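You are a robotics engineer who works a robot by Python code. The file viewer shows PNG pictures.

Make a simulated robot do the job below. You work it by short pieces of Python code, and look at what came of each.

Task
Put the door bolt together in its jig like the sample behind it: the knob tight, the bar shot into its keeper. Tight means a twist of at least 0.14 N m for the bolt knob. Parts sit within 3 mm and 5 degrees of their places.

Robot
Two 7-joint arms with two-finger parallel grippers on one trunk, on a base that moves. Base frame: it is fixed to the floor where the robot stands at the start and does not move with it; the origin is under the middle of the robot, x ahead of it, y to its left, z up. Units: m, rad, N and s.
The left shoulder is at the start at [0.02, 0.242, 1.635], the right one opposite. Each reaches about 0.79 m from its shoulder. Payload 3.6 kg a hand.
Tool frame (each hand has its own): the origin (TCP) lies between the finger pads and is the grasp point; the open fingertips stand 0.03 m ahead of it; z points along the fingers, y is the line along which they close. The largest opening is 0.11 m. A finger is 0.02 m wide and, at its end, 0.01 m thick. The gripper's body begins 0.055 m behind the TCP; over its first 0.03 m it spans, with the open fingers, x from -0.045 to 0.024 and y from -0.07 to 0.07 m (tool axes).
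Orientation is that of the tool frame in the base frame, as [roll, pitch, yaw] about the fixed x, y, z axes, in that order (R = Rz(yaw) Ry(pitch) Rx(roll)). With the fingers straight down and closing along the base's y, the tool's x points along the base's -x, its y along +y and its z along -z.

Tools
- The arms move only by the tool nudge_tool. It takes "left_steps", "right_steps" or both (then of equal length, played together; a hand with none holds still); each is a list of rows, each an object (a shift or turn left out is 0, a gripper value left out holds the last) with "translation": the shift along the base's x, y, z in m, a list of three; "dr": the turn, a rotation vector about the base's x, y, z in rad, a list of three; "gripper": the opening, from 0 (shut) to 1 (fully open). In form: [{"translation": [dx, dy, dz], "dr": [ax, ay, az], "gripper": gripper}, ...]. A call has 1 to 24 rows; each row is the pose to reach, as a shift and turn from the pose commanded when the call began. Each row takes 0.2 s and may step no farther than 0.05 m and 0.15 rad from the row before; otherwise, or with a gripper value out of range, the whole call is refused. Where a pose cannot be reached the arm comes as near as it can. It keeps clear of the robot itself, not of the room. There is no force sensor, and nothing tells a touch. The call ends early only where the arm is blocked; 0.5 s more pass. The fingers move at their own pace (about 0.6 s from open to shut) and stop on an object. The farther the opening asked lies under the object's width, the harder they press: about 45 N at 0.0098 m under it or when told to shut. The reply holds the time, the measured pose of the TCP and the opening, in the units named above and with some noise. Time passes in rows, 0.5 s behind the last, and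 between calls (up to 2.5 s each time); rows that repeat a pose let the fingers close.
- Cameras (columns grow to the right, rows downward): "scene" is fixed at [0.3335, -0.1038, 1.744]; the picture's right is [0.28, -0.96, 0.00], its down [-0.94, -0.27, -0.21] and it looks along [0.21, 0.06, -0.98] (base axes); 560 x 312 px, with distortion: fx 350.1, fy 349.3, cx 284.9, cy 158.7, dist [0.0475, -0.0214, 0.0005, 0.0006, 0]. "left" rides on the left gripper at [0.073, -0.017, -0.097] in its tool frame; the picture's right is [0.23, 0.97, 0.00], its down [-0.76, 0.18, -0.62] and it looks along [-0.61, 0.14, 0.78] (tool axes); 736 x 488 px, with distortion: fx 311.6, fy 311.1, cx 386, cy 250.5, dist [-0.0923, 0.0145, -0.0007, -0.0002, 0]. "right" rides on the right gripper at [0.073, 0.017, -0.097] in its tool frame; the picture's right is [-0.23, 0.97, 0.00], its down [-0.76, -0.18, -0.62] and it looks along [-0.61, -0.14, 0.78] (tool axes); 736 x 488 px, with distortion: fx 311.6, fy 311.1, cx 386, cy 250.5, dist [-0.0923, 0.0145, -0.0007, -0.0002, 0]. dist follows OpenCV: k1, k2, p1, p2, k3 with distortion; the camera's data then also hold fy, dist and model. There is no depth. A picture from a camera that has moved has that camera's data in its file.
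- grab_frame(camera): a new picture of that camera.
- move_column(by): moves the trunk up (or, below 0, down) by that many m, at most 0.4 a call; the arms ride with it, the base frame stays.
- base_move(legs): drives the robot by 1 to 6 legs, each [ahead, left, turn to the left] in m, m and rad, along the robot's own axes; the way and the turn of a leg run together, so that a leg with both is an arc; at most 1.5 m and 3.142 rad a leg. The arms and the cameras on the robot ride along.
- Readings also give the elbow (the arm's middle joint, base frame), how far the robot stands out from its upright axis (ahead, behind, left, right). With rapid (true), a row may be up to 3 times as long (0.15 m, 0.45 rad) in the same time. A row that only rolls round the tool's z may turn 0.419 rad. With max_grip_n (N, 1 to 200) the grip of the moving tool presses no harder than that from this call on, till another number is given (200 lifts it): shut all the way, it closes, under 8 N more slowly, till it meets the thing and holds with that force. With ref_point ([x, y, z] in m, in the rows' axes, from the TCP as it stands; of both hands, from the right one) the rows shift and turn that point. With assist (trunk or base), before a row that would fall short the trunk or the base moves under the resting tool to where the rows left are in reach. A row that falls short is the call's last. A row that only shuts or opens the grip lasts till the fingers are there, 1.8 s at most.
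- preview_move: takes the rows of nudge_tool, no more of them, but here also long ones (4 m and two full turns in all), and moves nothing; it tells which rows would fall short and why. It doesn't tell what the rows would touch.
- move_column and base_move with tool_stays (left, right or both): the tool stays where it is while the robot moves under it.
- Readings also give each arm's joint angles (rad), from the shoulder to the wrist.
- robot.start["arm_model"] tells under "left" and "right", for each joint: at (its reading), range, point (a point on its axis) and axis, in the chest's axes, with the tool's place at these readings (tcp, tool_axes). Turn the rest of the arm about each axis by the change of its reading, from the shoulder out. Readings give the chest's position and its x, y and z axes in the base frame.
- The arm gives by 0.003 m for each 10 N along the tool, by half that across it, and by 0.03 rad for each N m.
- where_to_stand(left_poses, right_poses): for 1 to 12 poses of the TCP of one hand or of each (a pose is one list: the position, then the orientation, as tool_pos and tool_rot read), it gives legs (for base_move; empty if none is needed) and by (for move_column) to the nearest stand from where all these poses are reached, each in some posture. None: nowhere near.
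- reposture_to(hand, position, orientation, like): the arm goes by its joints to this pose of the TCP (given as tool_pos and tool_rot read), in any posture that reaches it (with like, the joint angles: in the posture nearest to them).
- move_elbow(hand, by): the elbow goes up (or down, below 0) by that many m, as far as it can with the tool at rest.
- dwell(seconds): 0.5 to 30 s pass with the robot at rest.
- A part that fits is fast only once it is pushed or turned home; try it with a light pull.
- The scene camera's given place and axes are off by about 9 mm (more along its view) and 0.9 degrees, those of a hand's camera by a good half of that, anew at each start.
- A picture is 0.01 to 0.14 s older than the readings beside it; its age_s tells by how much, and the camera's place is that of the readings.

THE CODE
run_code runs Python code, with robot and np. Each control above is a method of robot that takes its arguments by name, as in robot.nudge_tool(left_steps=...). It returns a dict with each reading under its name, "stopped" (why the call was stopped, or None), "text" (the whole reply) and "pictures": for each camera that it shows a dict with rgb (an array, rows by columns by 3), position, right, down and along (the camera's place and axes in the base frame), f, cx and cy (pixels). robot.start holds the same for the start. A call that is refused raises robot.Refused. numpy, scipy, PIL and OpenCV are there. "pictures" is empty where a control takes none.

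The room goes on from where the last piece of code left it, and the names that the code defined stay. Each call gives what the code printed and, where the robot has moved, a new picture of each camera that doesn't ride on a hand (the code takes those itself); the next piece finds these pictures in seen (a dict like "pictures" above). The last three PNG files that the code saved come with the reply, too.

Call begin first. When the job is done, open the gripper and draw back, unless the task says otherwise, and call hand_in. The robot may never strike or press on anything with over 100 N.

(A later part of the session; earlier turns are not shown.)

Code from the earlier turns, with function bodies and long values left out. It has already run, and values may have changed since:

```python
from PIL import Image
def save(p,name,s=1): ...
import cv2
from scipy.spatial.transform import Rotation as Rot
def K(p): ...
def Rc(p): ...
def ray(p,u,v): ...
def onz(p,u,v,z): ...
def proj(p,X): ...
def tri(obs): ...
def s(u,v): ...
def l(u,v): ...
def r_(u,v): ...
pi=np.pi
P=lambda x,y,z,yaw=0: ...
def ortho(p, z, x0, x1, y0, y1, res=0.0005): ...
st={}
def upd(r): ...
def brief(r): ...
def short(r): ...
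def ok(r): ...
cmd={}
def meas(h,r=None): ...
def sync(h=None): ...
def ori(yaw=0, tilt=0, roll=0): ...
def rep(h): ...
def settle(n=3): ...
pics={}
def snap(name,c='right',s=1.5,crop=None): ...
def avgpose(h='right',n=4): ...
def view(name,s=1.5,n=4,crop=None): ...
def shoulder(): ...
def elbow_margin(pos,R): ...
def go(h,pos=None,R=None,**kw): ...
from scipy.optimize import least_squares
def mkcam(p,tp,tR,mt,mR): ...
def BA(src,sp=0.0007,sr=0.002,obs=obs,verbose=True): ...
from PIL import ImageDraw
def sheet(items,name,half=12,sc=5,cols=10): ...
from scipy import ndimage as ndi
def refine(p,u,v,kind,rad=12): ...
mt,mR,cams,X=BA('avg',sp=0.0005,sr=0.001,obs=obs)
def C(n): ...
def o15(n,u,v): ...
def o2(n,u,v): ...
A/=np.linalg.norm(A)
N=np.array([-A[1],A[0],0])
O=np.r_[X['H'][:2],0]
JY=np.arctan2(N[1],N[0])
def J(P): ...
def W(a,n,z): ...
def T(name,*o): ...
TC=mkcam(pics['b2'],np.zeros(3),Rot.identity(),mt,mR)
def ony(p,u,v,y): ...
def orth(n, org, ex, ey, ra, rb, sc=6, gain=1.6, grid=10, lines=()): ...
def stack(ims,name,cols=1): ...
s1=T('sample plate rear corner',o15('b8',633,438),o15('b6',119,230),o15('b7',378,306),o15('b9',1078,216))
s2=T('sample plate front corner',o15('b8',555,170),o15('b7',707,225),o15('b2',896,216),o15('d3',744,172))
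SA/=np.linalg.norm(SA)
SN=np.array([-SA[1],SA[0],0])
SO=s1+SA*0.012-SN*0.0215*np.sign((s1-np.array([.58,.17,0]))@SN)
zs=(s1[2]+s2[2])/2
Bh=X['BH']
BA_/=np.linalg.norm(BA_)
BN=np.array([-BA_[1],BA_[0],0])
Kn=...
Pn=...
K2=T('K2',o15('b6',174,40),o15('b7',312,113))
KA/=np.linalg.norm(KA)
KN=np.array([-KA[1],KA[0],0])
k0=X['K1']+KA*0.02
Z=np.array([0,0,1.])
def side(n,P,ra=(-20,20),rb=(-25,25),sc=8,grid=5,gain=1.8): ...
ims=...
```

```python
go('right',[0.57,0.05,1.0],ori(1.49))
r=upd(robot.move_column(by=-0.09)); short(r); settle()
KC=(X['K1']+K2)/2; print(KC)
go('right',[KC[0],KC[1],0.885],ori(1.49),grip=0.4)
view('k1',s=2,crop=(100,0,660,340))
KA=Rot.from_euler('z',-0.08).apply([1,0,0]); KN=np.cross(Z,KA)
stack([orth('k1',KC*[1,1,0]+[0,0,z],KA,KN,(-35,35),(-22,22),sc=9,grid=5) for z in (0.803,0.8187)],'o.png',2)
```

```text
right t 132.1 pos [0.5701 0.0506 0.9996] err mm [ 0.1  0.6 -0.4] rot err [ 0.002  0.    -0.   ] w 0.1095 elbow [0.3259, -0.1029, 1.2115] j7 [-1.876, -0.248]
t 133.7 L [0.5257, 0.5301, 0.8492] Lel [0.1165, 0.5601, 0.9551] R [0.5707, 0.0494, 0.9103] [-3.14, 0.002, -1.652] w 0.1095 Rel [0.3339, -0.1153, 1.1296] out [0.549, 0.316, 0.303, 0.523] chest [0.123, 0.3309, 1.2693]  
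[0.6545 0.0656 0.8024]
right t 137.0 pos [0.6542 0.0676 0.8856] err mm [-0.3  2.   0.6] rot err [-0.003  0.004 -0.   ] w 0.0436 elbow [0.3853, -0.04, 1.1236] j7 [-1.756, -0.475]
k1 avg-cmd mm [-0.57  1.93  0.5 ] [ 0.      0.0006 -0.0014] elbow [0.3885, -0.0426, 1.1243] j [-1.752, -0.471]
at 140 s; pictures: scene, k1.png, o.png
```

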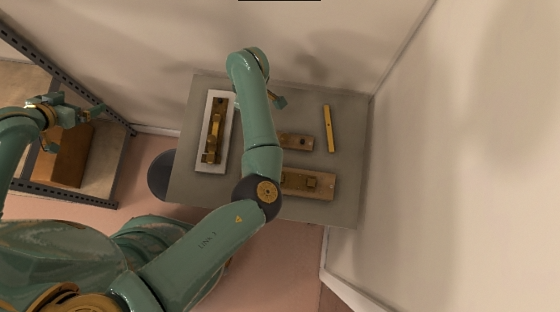

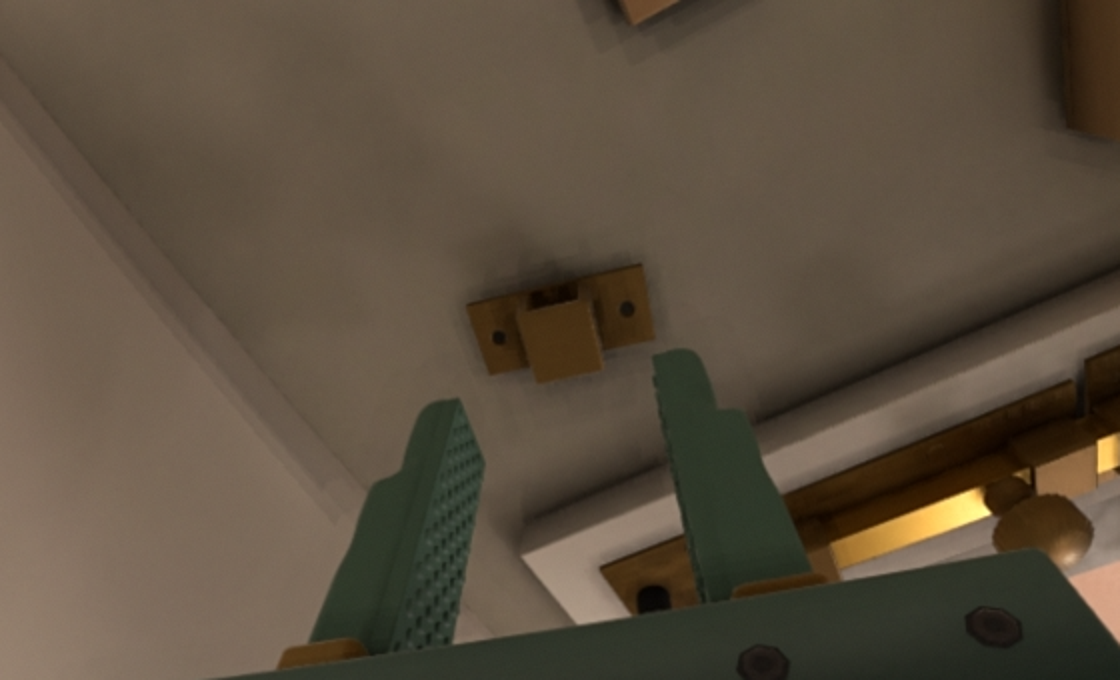

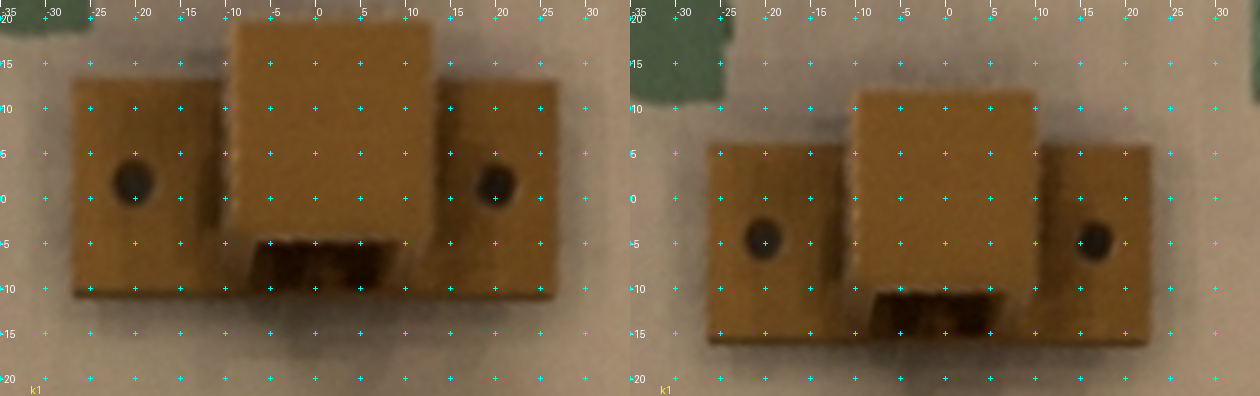

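```python
def fine(pos,R,it=3,n=4,tol=0.0005,atol=0.003,first=True,**kw):
    pos=np.array(pos,float)
    if first: go('right',pos+bias[0],Rot.from_rotvec(bias[1])*R,quiet=True,**kw)
    for i in range(it):
        tp,tR=avgpose('right',n); e=pos-tp; er=(R*tR.inv()).as_rotvec()
        if (np.linalg.norm(e)<tol*1.6 and np.linalg.norm(er)<atol*1.3) or i==it-1: break
        if np.linalg.norm(e)>0.006: raise RuntimeError('large error %s'%e)
        go('right',cmd['right'][0]+0.8*e,Rot.from_rotvec(0.8*er)*cmd['right'][1],quiet=True)
    bias[0]=cmd['right'][0]-tp; bias[1]=(cmd['right'][1]*tR.inv()).as_rotvec()
    print('fine: err mm',np.round(-e*1000,2),'rot',np.round(-er,4),'bias',np.round(bias[0]*1000,1),'it',i,'w',st['right_gripper_width'])
    return tp,tR
bias=[np.zeros(3),np.zeros(3)]
KC2=KC+[0,0.0008,0]
fine([KC2[0],KC2[1],0.855],ori(1.49),step=0.015)
fine([KC2[0],KC2[1],0.8385],ori(1.49),step=0.01)
view('k2',s=3,crop=(220,80,520,340))
def ortool(n,z,ra=(-40,40),rb=(-25,35),sc=8,grid=5,gain=1.6,lines=()):
    # plane z in the tool frame; columns: tool y, up: tool x
    p=mkcam(pics[n],np.zeros(3),Rot.identity(),mt,mR)
    return orth(p,[0,0,z],[0,1,0],[1,0,0],ra,rb,sc=sc,grid=grid,gain=gain,lines=lines)
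ortool('k2',0.0355,sc=12).save('o.png')
```

```text
fine: err mm [-0.75  0.53 -0.8 ] rot [ 0.      0.0006 -0.0014] bias [ 1.1 -0.9  1. ] it 2 w 0.0436
fine: err mm [-0.65  0.73  0.2 ] rot [-0.003  -0.0003 -0.0014] bias [ 1.6  0.  -0.3] it 2 w 0.0436
k2 avg-cmd mm [-1.63 -0.03  0.28] [-0.0069  0.0015 -0.0009] elbow [0.389, -0.0213, 1.1051] j [-1.616, -0.602]
at 161 s; pictures: scene, k2.png, o.png
```

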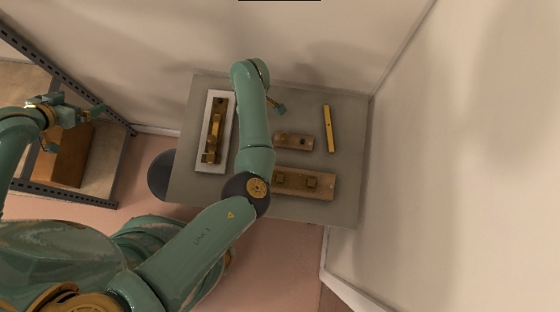

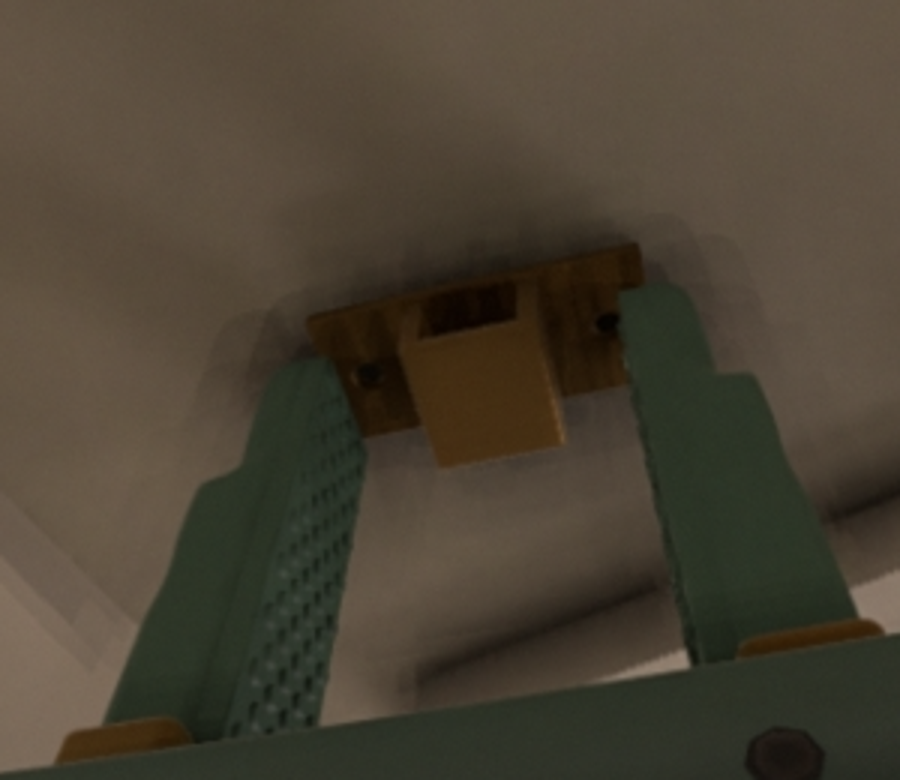

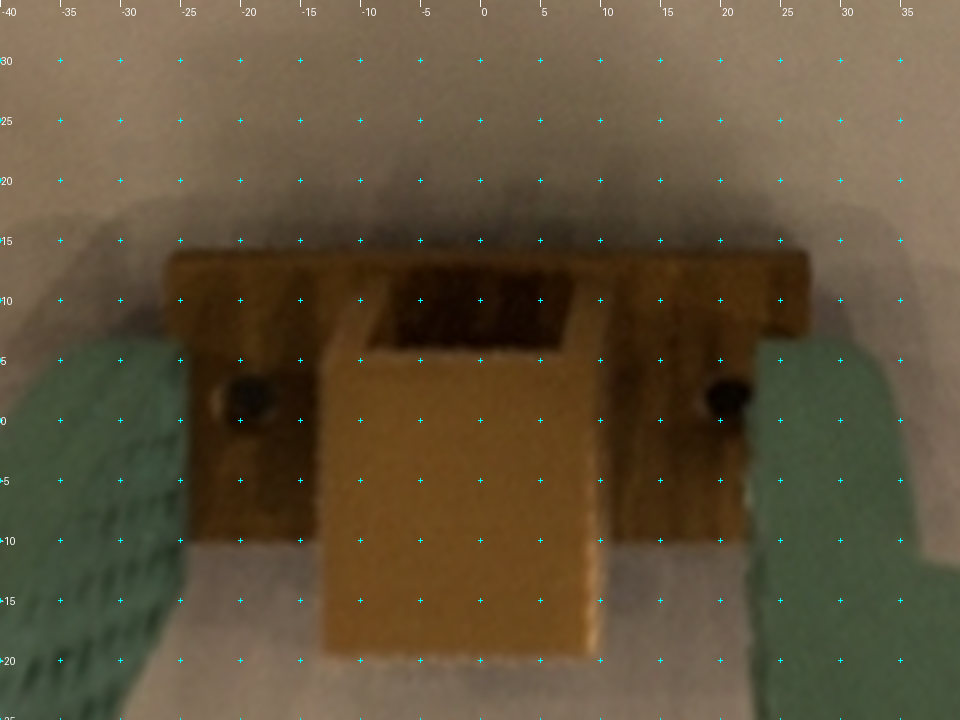

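```python
go('right',cmd['right'][0]+[0.0003,-0.001,0],quiet=True)
go('right',grip=0.24,hold=1,quiet=True)
go('right',grip=0.0,hold=5,max_grip_n=35)
view('k3',s=0)
go('right',cmd['right'][0]+[0,0,0.06],step=0.015)
view('k4',s=3,crop=(220,80,520,340))
stack([ortool(n,0.0355,sc=9) for n in ['k3','k4']],'o.png',2)
```

```text
right t 164.7 pos [0.6555 0.0672 0.8383] err mm [-0.3  1.1 -0.1] rot err [-0.002 -0.003  0.001] w 0.02 elbow [0.391, -0.0187, 1.1099] j7 [-1.611, -0.609]
k3 avg-cmd mm [-0.23  0.97 -0.12] [-0.0022 -0.0029  0.0011] elbow [0.391, -0.0187, 1.1099] j [-1.611, -0.609]
right t 168.4 pos [0.6571 0.0651 0.8981] err mm [ 1.3 -1.  -0.3] rot err [-0.002 -0.003  0.001] w 0.02 elbow [0.3863, -0.041, 1.1286] j7 [-1.792, -0.457]
k4 avg-cmd mm [ 1.47 -1.01 -0.62] [-0.0022 -0.0029  0.0011] elbow [0.3887, -0.0435, 1.1281] j [-1.791, -0.459]
at 171 s; pictures: scene, k4.png, o.png
```

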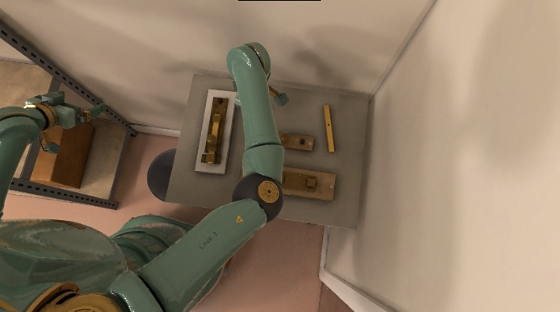

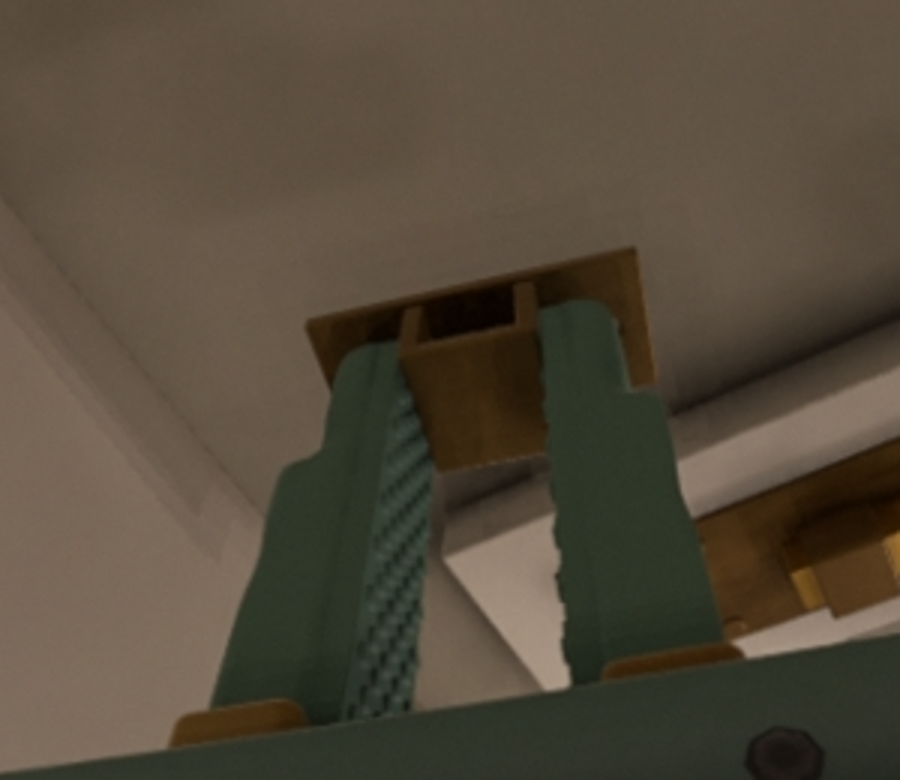

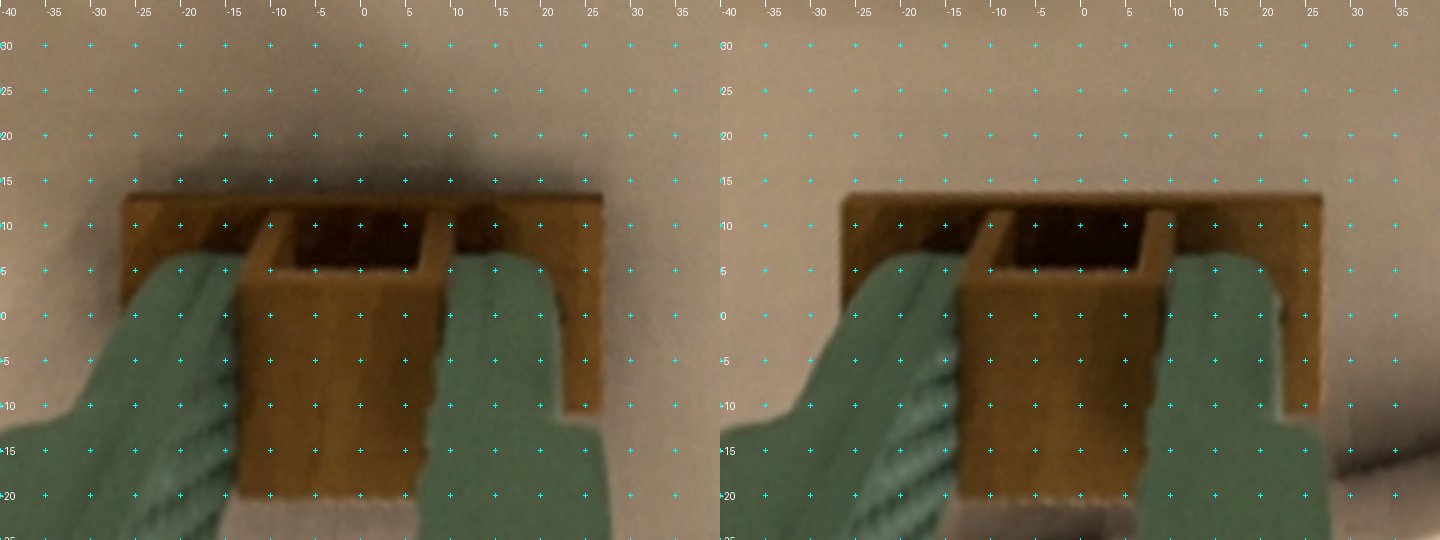

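```python
go('right',[0.60,0.02,0.91],ori(JY+pi/2))
r=upd(robot.move_column(by=0.09)); short(r); settle(); bias=[np.zeros(3),np.zeros(3)]
RJ=ori(JY+pi/2)
kin=np.array([0.00075,0.0002,0.0385])
def tcp_for(P,inh,R): return np.array(P)-R.apply(inh)
go('right',[0.54,-0.06,0.925],RJ)
go('right',tcp_for(W(0.1693,0.0003,0.865),kin,RJ),RJ)
fine(tcp_for(W(0.1693,0.0003,0.849),kin,RJ),RJ,step=0.01)
view('k5',s=2,crop=(100,0,660,340))
stack([orth('k5',W(0,0,z),A,N,(135,210),(-35,35),sc=9,grid=5) for z in (0.830,0.852)],'o.png',2)
```

```text
right t 172.0 pos [0.5993 0.0221 0.9099] err mm [-0.7  2.1 -0.1] rot err [-0.002  0.004 -0.001] w 0.02 elbow [0.3429, -0.1093, 1.1302] j7 [-1.834, -0.567]
t 173.6 L [0.5252, 0.5288, 0.9394] Lel [0.1183, 0.5589, 1.044] R [0.5991, 0.0198, 0.9994] [-3.137, -0.002, -1.428] w 0.02 Rel [0.3356, -0.0987, 1.221] out [0.565, 0.316, 0.303, 0.505] chest [0.1058, 0.3302, 1.3594]  
right t 177.2 pos [ 0.5376 -0.0589  0.927 ] err mm [-2.4  1.1  2. ] rot err [-0.004  0.005 -0.001] w 0.02 elbow [0.2726, -0.1415, 1.2059] j7 [-1.553, -0.86]
right t 178.7 pos [ 0.502  -0.1643  0.9036] err mm [-0.4  0.7  0.1] rot err [-0.004  0.005 -0.003] w 0.02 elbow [0.2423, -0.1673, 1.2178] j7 [-1.381, -1.21]
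fine: err mm [0.17 0.37 0.55] rot [ 0.0068  0.0087 -0.0019] bias [-0.  -0.5 -1.2] it 2 w 0.02
k5 avg-cmd mm [0.03 0.52 1.19] [0.0044 0.0091 0.0013] elbow [0.2447, -0.1611, 1.2101] j [-1.349, -1.253]
at 191 s; pictures: scene, k5.png, o.png
```

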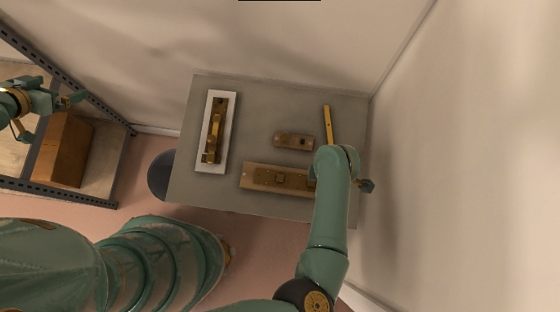

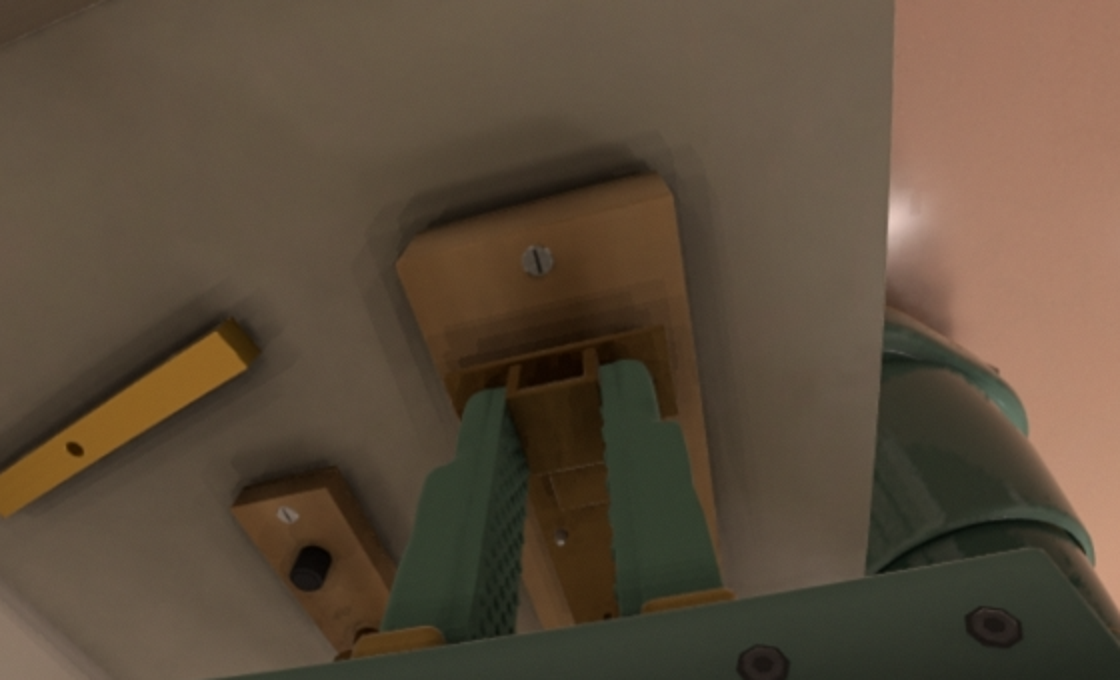

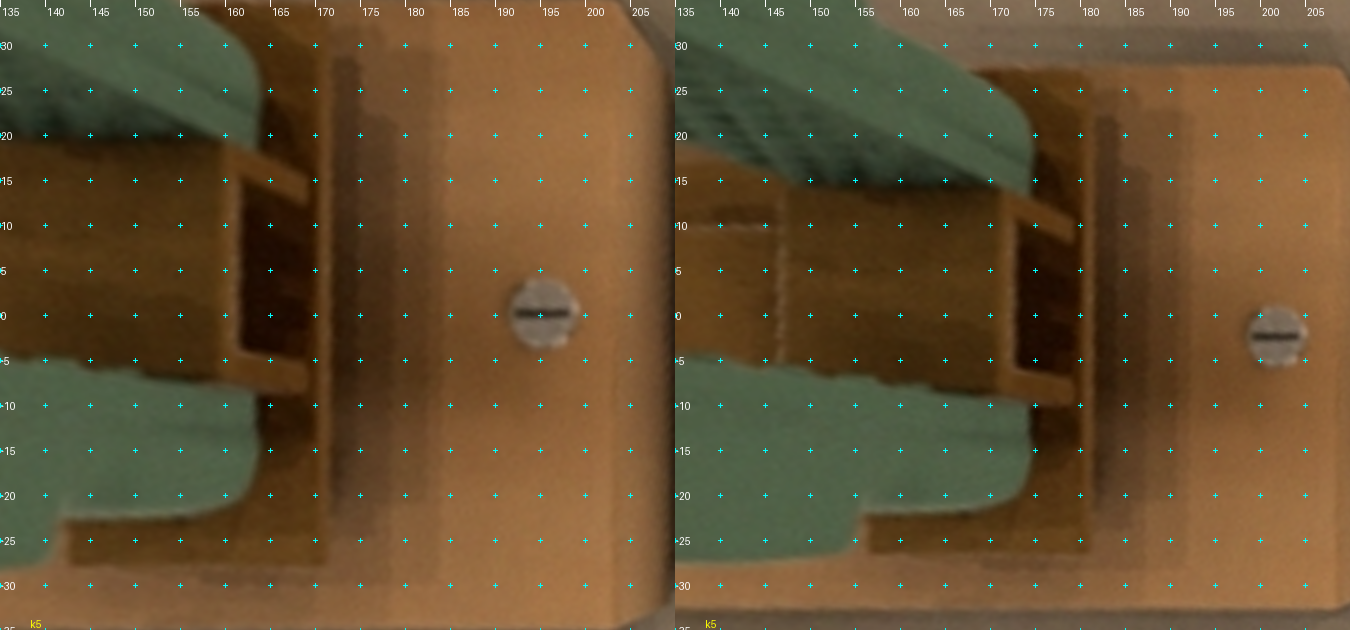

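```python
def ptpose(inh,n=4):
    tp,tR=avgpose('right',n); return tp+tR.apply(inh),tR
def servo(P,inh,it=4,tol=0.0005,n=5,mask=(1,1,1),gain=0.8):
    for i in range(it):
        q,tR=ptpose(inh,n); e=(np.array(P)-q)*mask
        print('  pt J',np.round(J(q)*1000,2),'err',np.round(np.array([e@A,e@N,e[2]])*-1000,2))
        if np.abs([e@A,e@N,e[2]]).max()<tol or i==it-1: break
        if np.linalg.norm(e)>0.006: raise RuntimeError('large error')
        go('right',cmd['right'][0]+gain*e,quiet=True)
    return q,tR
go('right',cmd['right'][0]+[0,0,-0.009]+A*0.0005,step=0.005,quiet=True)
q,tR=servo(W(0.1693,0.0003,0.840),kin)
print((tR*RJ.inv()).as_rotvec())
view('k6',s=0)
stack([orth('k6',W(0,0,z),A,N,(135,210),(-35,35),sc=9,grid=5) for z in (0.830,q[2]+0.003)],'o.png',2)
```

```text
pt J [168.73   0.34 841.9 ] err [-0.57  0.04  1.9 ]
  pt J [169.41  -0.38 837.84] err [ 0.11 -0.68 -2.16]
  pt J [169.45   0.44 838.6 ] err [ 0.15  0.14 -1.4 ]
  pt J [170.01   3.29 842.32] err [0.71 2.99 2.32]
[ 0.0068  0.0087 -0.0019]
k6 avg-cmd mm [2.73 0.3  1.66] [0.0044 0.0091 0.0013] elbow [0.2493, -0.1546, 1.2054] j [-1.335, -1.283]
at 208 s; pictures: scene, o.png
```

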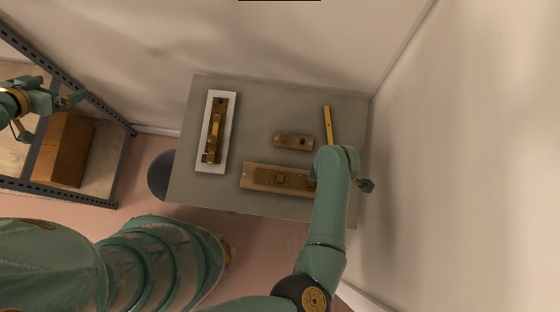

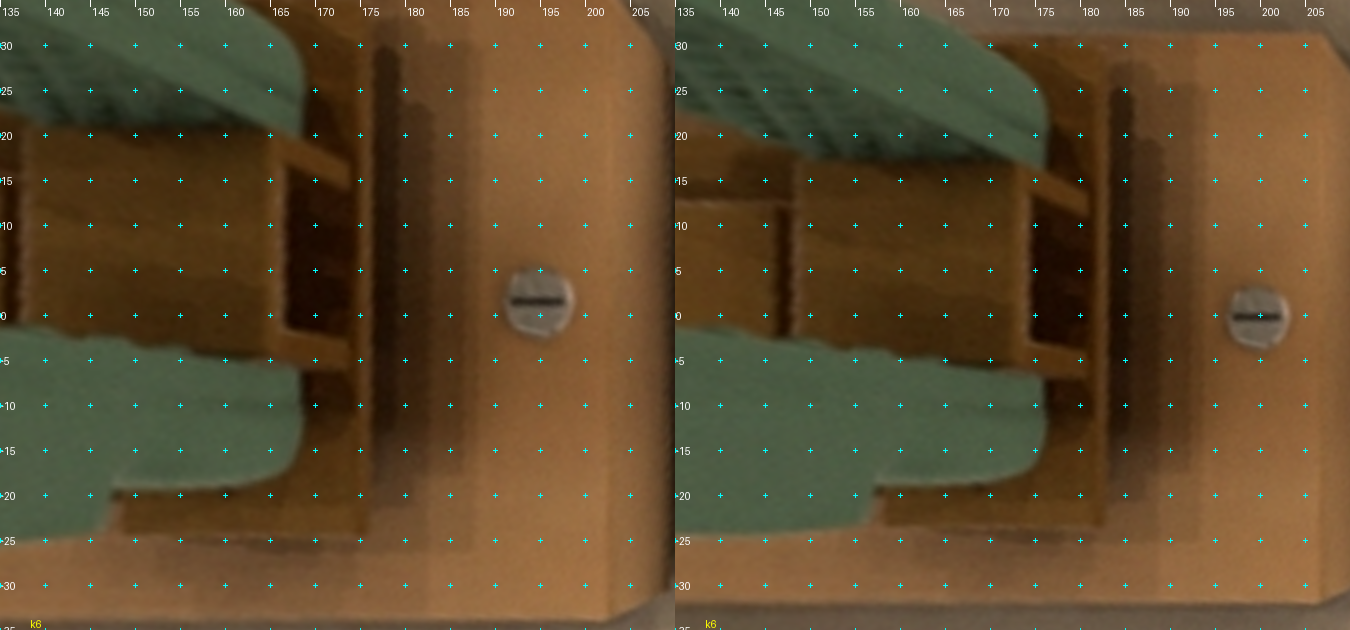

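```python
FEAT={k:X[k].copy() for k in ['H','SL','SR','RL','RR','BH']}
def vloc(p,use=None,show=None,verbose=False,sr=0.002):
    tp,tR=p['tp'],p['tR']; c=mkcam(p,tp,tR,mt,mR); ob=[]; it=[]
    for k in (use or FEAT):
        P=FEAT[k]
        if (P-c['position'])@c['along']<0.03: continue
        u,v=proj(c,P)[0]
        if not(12<u<724 and 8<v<330): continue
        kind='dark' if k in('H','BH') or k.startswith('D') else 'grey'
        im=np.asarray(p['rgb']).astype(float); f=-im[...,0] if kind=='dark' else -(im[...,0]-im[...,2])
        dog=ndi.gaussian_filter(f,2)-ndi.gaussian_filter(f,5)
        x0,y0=int(round(u)),int(round(v)); w=dog[y0-6:y0+7,x0-6:x0+7]; j,i=np.unravel_index(w.argmax(),w.shape)
        g=im[y0-3:y0+4,x0-3:x0+4].mean((0,1))
        if w.max()<4 or g[1]>g[0]*0.97 and kind=='dark' or g[1]>g[0]*1.05: continue
        u2,v2,ok_=refine(p,x0-6+i,y0-6+j,kind,14)
        if ok_: ob.append((k,u2,v2))
    def f(x):
        c=mkcam(p,tp+x[:3],Rot.from_rotvec(x[3:])*tR,mt,mR)
        r=[(proj(c,FEAT[k])[0]-[u,v])/0.3 for k,u,v in ob]
        return np.r_[np.ravel(r),x[:3]/0.0012,x[3:]/sr]
    s_=least_squares(f,np.zeros(6),x_scale=0.001,loss='soft_l1',f_scale=2); x=s_.x
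    p['vp'],p['vR']=tp+x[:3],Rot.from_rotvec(x[3:])*tR
    p['used']=[o[0] for o in ob]; p['rms']=float(np.sqrt(np.mean(s_.fun[:2*len(ob)]**2))*0.3) if ob else -1
    if verbose: print('   vloc',p['used'],'corr a,n,z',np.round([x[:3]@A*1e3,x[:3]@N*1e3,x[2]*1e3],2),np.round(x[3:],4),'rms',round(p['rms'],2))
    return p['vp'],p['vR']
def look(name,use=None,verbose=True,wait=0.5):
    upd(robot.dwell(seconds=wait)); p=snap(name,'right',0); p['tp'],p['tR']=meas('right'); p['cmd']=cmd['right']; p['w']=st['right_gripper_width']
    vp,vR=vloc(p,use,verbose=verbose); cams[name]=mkcam(p,vp,vR,mt,mR); return vp,vR
for i in range(6):
    vp,vR=look('t',use=['SR','RR','BH'],wait=1.0); p=pics['t']
    print(st['time_s'],'read',np.round(J(p['tp']+p['tR'].apply(kin))*1000,2),'vis',np.round(J(vp+vR.apply(kin))*1000,2),st['right_joint angles'],st['chest position'])
print('cmd',np.round(J(cmd['right'][0]+cmd['right'][1].apply(kin))*1000,2))
```

```text
vloc ['SR', 'RR', 'BH'] corr a,n,z [ 0.15 -1.23 -0.94] [-0.0001  0.0001  0.001 ] rms 0.06
209.3 read [170.01   3.29 842.3 ] vis [170.16   2.06 841.36] [0.623, 0.965, -0.962, 1.11, 1.597, -1.335, -1.283] [0.1054, 0.3302, 1.3595]
   vloc ['SR', 'RR', 'BH'] corr a,n,z [ 0.15 -1.2  -1.04] [-0.0001  0.0002  0.0009] rms 0.07
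210.3 read [170.01   3.29 842.4 ] vis [170.15   2.08 841.36] [0.623, 0.965, -0.962, 1.11, 1.597, -1.335, -1.283] [0.1054, 0.3302, 1.3595]
   vloc ['SR', 'RR', 'BH'] corr a,n,z [ 0.16 -1.23 -0.97] [-0.0001  0.0001  0.0008] rms 0.09
211.3 read [170.01   3.29 842.3 ] vis [170.17   2.06 841.32] [0.623, 0.965, -0.962, 1.11, 1.597, -1.335, -1.283] [0.1054, 0.3302, 1.3595]
   vloc ['SR', 'RR', 'BH'] corr a,n,z [ 0.14 -1.19 -1.08] [-0.0002  0.0001  0.0008] rms 0.09
212.3 read [170.01   3.29 842.4 ] vis [170.15   2.1  841.32] [0.623, 0.965, -0.962, 1.11, 1.597, -1.335, -1.283] [0.1054, 0.3302, 1.3595]
   vloc ['SR', 'RR', 'BH'] corr a,n,z [ 0.18 -1.23 -1.04] [-0.0001  0.0001  0.0009] rms 0.09
213.3 read [170.01   3.29 842.4 ] vis [170.19   2.06 841.36] [0.623, 0.965, -0.962, 1.11, 1.597, -1.335, -1.283] [0.1054, 0.3302, 1.3595]
   vloc ['SR', 'RR', 'BH'] corr a,n,z [ 0.14 -1.23 -0.94] [-0.0001  0.0001  0.0008] rms 0.07
214.3 read [170.01   3.29 842.3 ] vis [170.15   2.05 841.35] [0.623, 0.965, -0.962, 1.11, 1.597, -1.335, -1.283] [0.1054, 0.3302, 1.3595]
cmd [170.13   0.87 840.69]
at 214 s; pictures: scene
```

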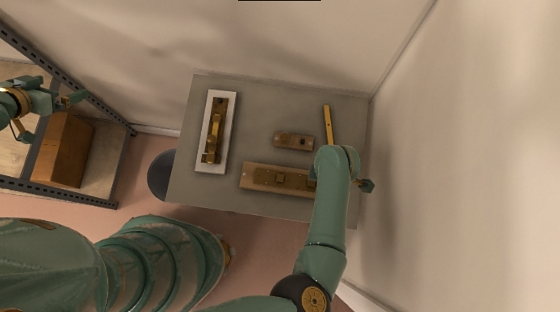

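```python
def vpt(inh,use=None,name='t',verbose=False):
    vp,vR=look(name,use,verbose=verbose); return vp+vR.apply(inh),vR
def vservo(P,inh,use=None,it=6,tol=0.0004,ztol=0.001,gain=0.7,name='t',Rt=None):
    for i in range(it):
        q,vR=vpt(inh,use,name); e=np.array(P)-q; c=cmd['right'][0]+cmd['right'][1].apply(inh)
        print('  pt J',np.round(J(q)*1000,2),'cmd',np.round(J(c)*1000,2),pics[name]['used'],round(pics[name]['rms'],2),np.round((vR*(Rt or cmd['right'][1]).inv()).as_rotvec(),4))
        if (np.abs([e@A,e@N]).max()<tol and abs(e[2])<ztol) or i==it-1: break
        if np.linalg.norm(e)>0.006: raise RuntimeError('large error')
        go('right',cmd['right'][0]+gain*e,quiet=True)
    return q,vR
U=['SR','RR','BH']
q,vR=vservo(W(0.1693,0.0003,0.8405),kin,U,Rt=RJ)
```

```text
pt J [170.16   2.1  841.33] cmd [170.13   0.87 840.69] ['SR', 'RR', 'BH'] 0.11 [ 0.0067  0.0088 -0.0011]
  pt J [169.87   0.25 841.08] cmd [169.53  -0.39 840.11] ['SR', 'RR', 'BH'] 0.11 [ 0.0068  0.0086 -0.0008]
  pt J [169.23   0.66 840.72] cmd [169.13  -0.36 839.7 ] ['SR', 'RR', 'BH'] 0.1 [ 0.0069  0.0086 -0.0007]
at 218 s; pictures: scene
```

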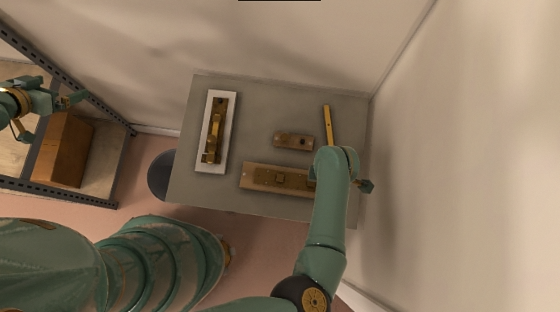

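```python
def down(inh,use,dz,n,maxlag=0.002,name='t'):
    q0,_=vpt(inh,use,name); c0=cmd['right'][0].copy()
    for i in range(n):
        go('right',cmd['right'][0]+[0,0,-dz],quiet=True)
        q,vR=vpt(inh,use,name); lag=(q[2]-q0[2])-(cmd['right'][0][2]-c0[2])
        print('  pt J',np.round(J(q)*1000,2),'lag',round(lag*1000,2),pics[name]['used'],np.round((vR*cmd['right'][1].inv()).as_rotvec(),4),'w',st['right_gripper_width'])
        if lag>maxlag: break
    return q
q=down(kin,U,0.002,6,name='k7')
stack([ortool('k4',0.0355,sc=9),ortool('k7',0.0355,sc=9)],'o.png',2)
save(pics['k7'],'k7.png',1.5)
```

```text
pt J [169.29   0.93 839.03] lag 0.26 ['SR', 'RR', 'BH'] [0.0045 0.0089 0.0024] w 0.02
  pt J [168.61  -0.06 837.29] lag 0.52 ['SR', 'RR', 'BH'] [0.0045 0.0085 0.0023] w 0.02
  pt J [168.67   0.17 836.2 ] lag 1.43 ['SR', 'RR', 'BH'] [0.0007 0.0073 0.002 ] w 0.02
  pt J [169.03   0.26 833.14] lag 0.36 ['SR', 'RR', 'BH'] [0.0026 0.0088 0.0032] w 0.02
  pt J [169.23   0.35 830.24] lag -0.53 ['SR', 'RR', 'BH'] [0.003  0.0073 0.0025] w 0.02
  pt J [169.36   0.36 830.04] lag 1.26 ['SR', 'RR', 'BH'] [0.0022 0.0058 0.002 ] w 0.02
at 224 s; pictures: scene, o.png, k7.png
```

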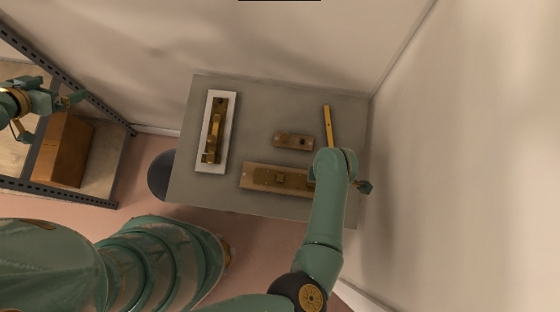

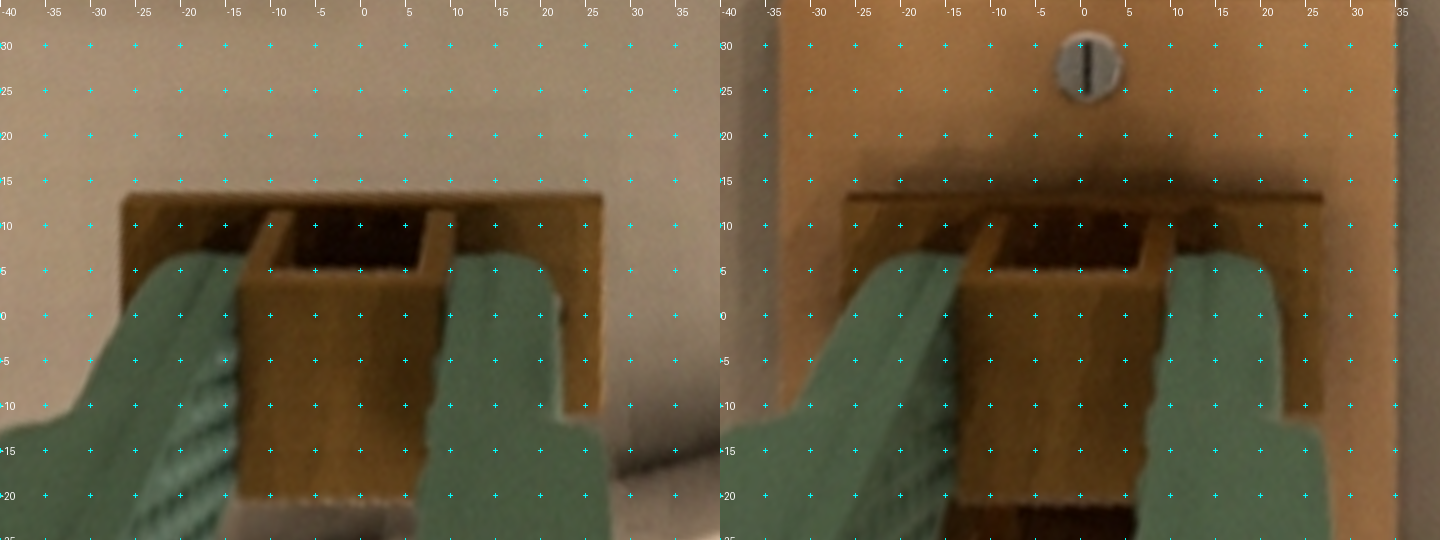

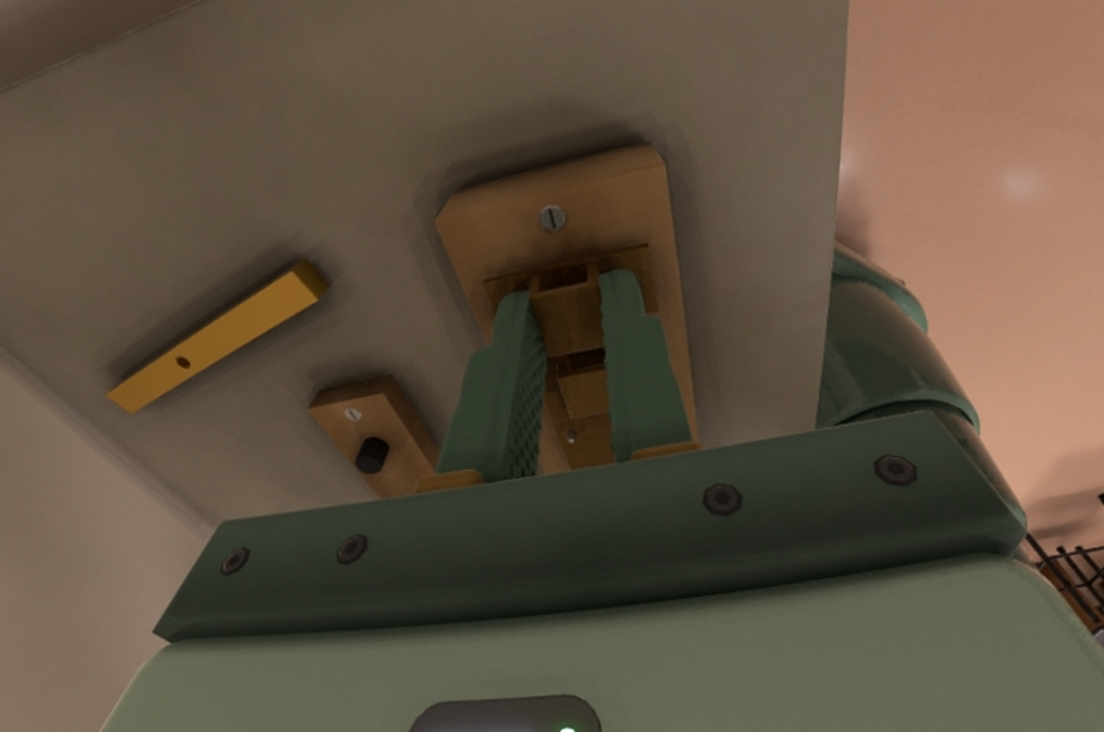

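```python
q=down(kin,U,0.0015,2,maxlag=0.004,name='k8')
go('right',cmd['right'][0]+[0,0,0.004],quiet=True)
q,_=vpt(kin,U); print(J(q))
go('right',grip=0.35,hold=3,quiet=True)
go('right',cmd['right'][0]+[0,0,0.035],step=0.012,quiet=True)
look('k9',U)
Image.fromarray(pics['k9']['rgb']).crop((220,80,520,340)).resize((900,780),Image.BICUBIC).save('k9.png')
stack([orth('k9',W(0,0,z),A,N,(125,200),(-35,35),sc=9,grid=5) for z in (0.833,0.8487)],'o.png',2)
```

```text
pt J [169.44   0.33 830.01] lag 1.48 ['SR', 'RR', 'BH'] [0.0008 0.0029 0.0026] w 0.02
  pt J [169.33   0.4  829.7 ] lag 2.67 ['SR', 'RR', 'BH'] [0.0012 0.0004 0.0023] w 0.02
[0.169  0.0002 0.8298]
   vloc ['SR', 'RR', 'BH'] corr a,n,z [-0.06  0.35  0.09] [-0.0001 -0.0001 -0.0007] rms 0.07
at 230 s; pictures: scene, k9.png, o.png
```

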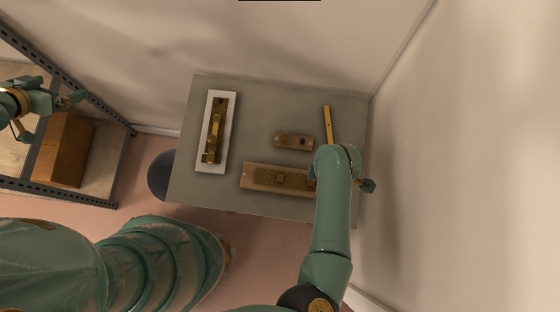

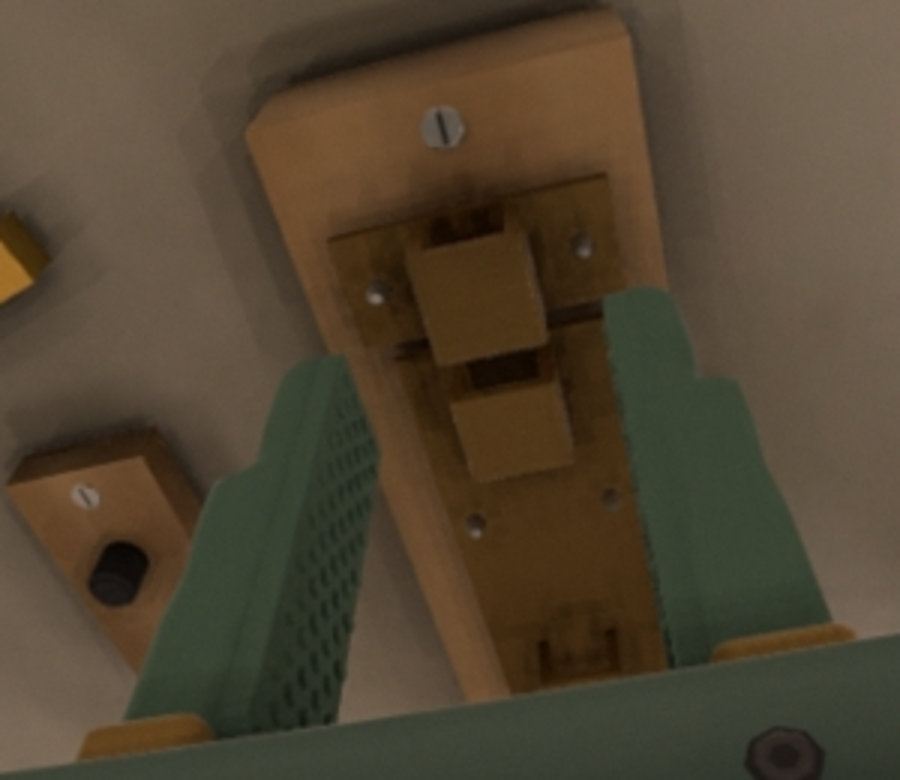

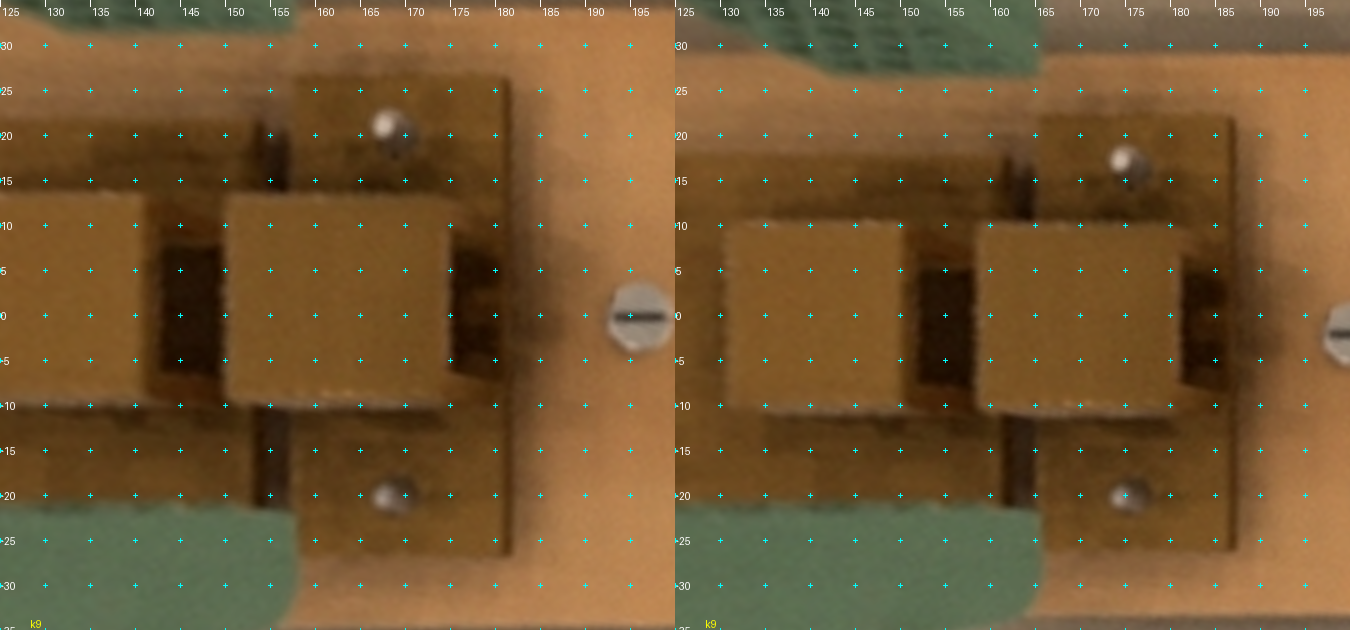

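```python
print('far table edge',onz(*o15('b4',118,437),0.8),onz(*o15('b4',240,480),0.8),onz(*o15('d1',560,400),0.8),onz(*o15('b1',700,445),0.8), 'right edge',onz(*o15('b4',85,200),0.8),onz(*o15('b3',130,62),0.8))
go('right',[0.53,-0.11,0.93],RJ,quiet=True)
go('right',[0.59,-0.05,1.0],ori(2.5))
r=upd(robot.move_column(by=-0.10)); short(r); settle(1)
go('right',[0.63,-0.07,0.99],ori(3.0))
r=upd(robot.move_column(by=-0.09)); short(r); settle(1); print(r['stands out'],shoulder())
print(elbow_margin([0.6684,-0.1442,0.8325],ori(3.51)))
```

```text
far table edge [ 0.8128 -0.2315  0.8   ] [ 0.8006 -0.142   0.8   ] [ 0.8153 -0.0624  0.8   ] [0.7591 0.079  0.8   ] right edge [ 0.6207 -0.263   0.8   ] [ 0.4232 -0.2894  0.8   ]
right t 233.1 pos [ 0.5899 -0.0467  1.0009] err mm [-0.1  3.3  0.9] rot err [-0.001  0.007  0.007] w 0.0389 elbow [0.3148, -0.1216, 1.227] j7 [-1.813, -1.576]
t 234.9 L [0.5251, 0.5298, 0.8387] Lel [0.1178, 0.5604, 0.9461] R [0.5906, -0.049, 0.9019] [3.139, 0.004, -0.638] w 0.0389 Rel [0.315, -0.134, 1.1218] out [0.571, 0.316, 0.303, 0.54] chest [0.1242, 0.3303, 1.2592]  
right t 237.2 pos [ 0.6298 -0.0695  0.988 ] err mm [-0.2  0.5 -2. ] rot err [ 0.003 -0.     0.005] w 0.0389 elbow [0.3469, -0.1289, 1.1559] j7 [-2.077, -1.998]
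t 238.9 L [0.5244, 0.5301, 0.7498] Lel [0.1177, 0.5638, 0.8586] R [0.6299, -0.0691, 0.9024] [-3.14, -0.002, -0.141] w 0.0389 Rel [0.3487, -0.147, 1.0655] out [0.634, 0.316, 0.303, 0.551] chest [0.1497, 0.3299, 1.1719]  
[0.634, 0.316, 0.303, 0.551] [0.1709 0.0882 1.1692]
(0.10163667756670898, 0.5683710983922924)
at 240 s; pictures: scene
```

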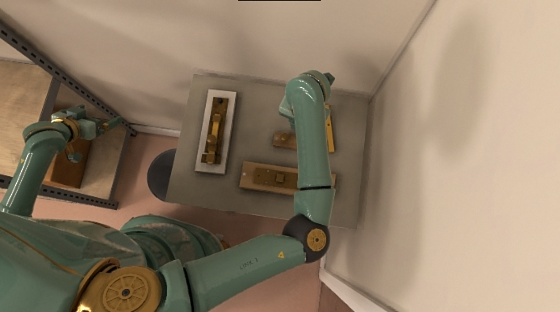

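```python
by=0.37; BA_=np.array([np.cos(by),np.sin(by),0]); BN=np.cross(Z,BA_)
G=X['BH']-0.009*BA_
RB=ori(by+pi)
go('right',[G[0],G[1],0.875],RB,step=0.02)
look('r1',['BH','RR','RL','SR'])
save(pics['r1'],'r1.png',1.5)
orth('r1',X['BH'],BA_,BN,(-90,75),(-20,20),sc=8,gain=1.2,grid=5).save('o.png')
```

```text
right t 241.6 pos [ 0.668  -0.1439  0.8748] err mm [-1.3 -0.  -0.2] rot err [ 0.001 -0.002  0.   ] w 0.0389 elbow [0.3791, -0.12, 1.0618] j7 [-1.997, -2.848]
   vloc ['BH', 'RL'] corr a,n,z [ 0.71 -1.19 -1.07] [-0.0014 -0.0005 -0.0025] rms 0.19
at 242 s; pictures: scene, r1.png, o.png
```

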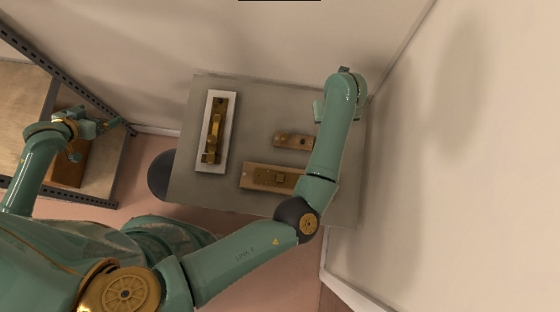

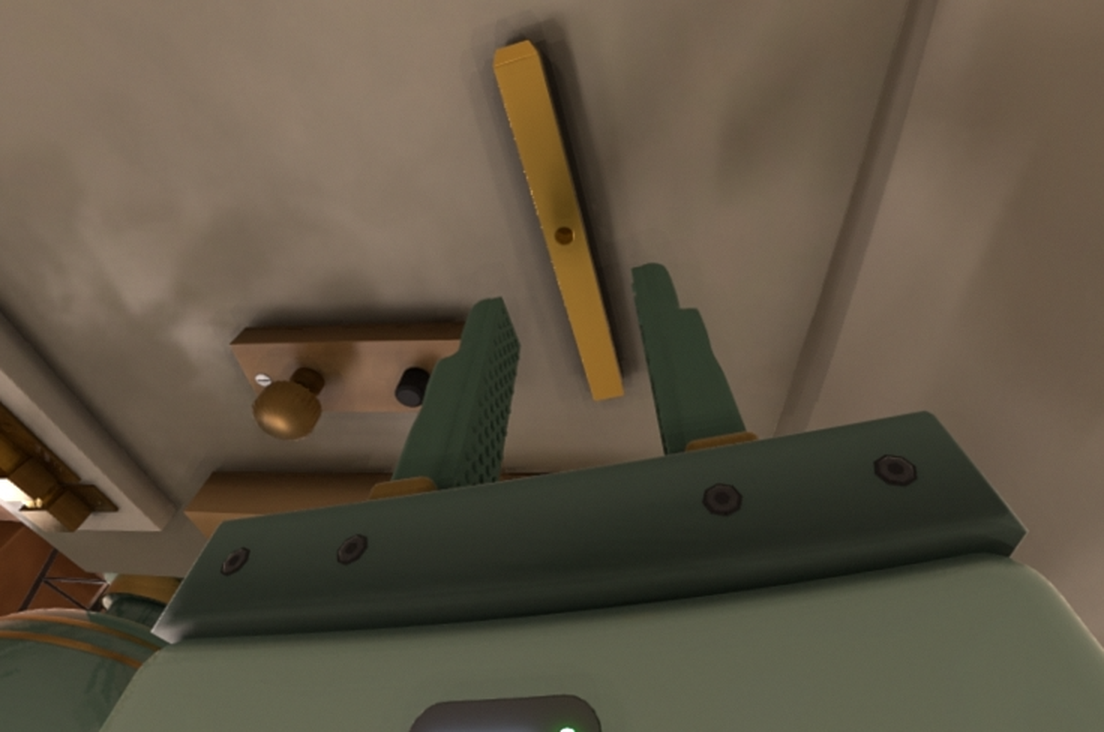

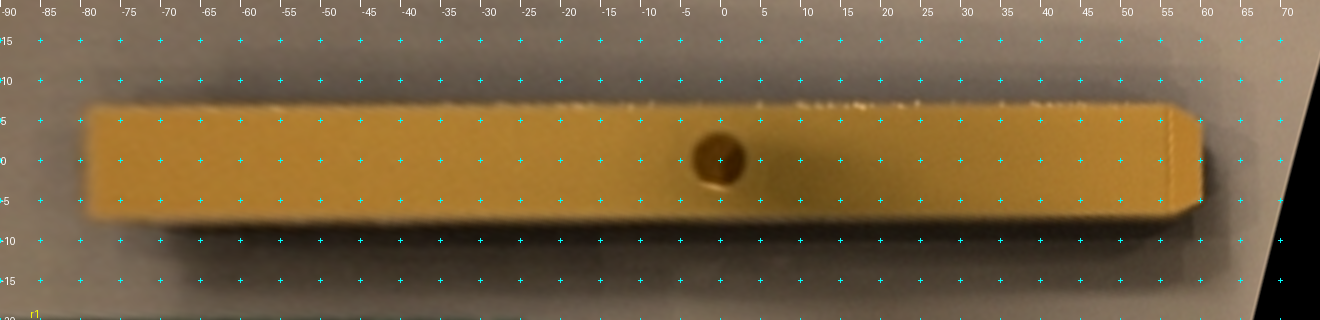

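```python
RB=ori(by+0.003+pi)
go('right',[G[0]+0.001,G[1],0.850],RB,step=0.012)
go('right',[G[0]+0.001,G[1],0.8335],RB,step=0.008)
vp,vR=look('r2',['BH']); print(vp,vp-G)
ortool('r2',vp[2]-0.8122,ra=(-30,30),rb=(-60,80),sc=6,gain=1.2,grid=10).save('o.png')
```

```text
right t 243.2 pos [ 0.6691 -0.1454  0.8493] err mm [-1.2 -1.5 -0.7] rot err [-0.002 -0.002 -0.005] w 0.0389 elbow [0.3838, -0.1103, 1.0534] j7 [-1.918, -2.915]
right t 244.2 pos [ 0.6695 -0.1449  0.8329] err mm [-0.8 -1.  -0.6] rot err [-0.003 -0.    -0.004] w 0.0389 elbow [0.3872, -0.1053, 1.0512] j7 [-1.866, -2.96]
   vloc [] corr a,n,z [0. 0. 0.] [0. 0. 0.] rms -1
[ 0.6697 -0.1448  0.8333] [ 0.0004 -0.0009  0.0211]
at 245 s; pictures: scene, o.png
```

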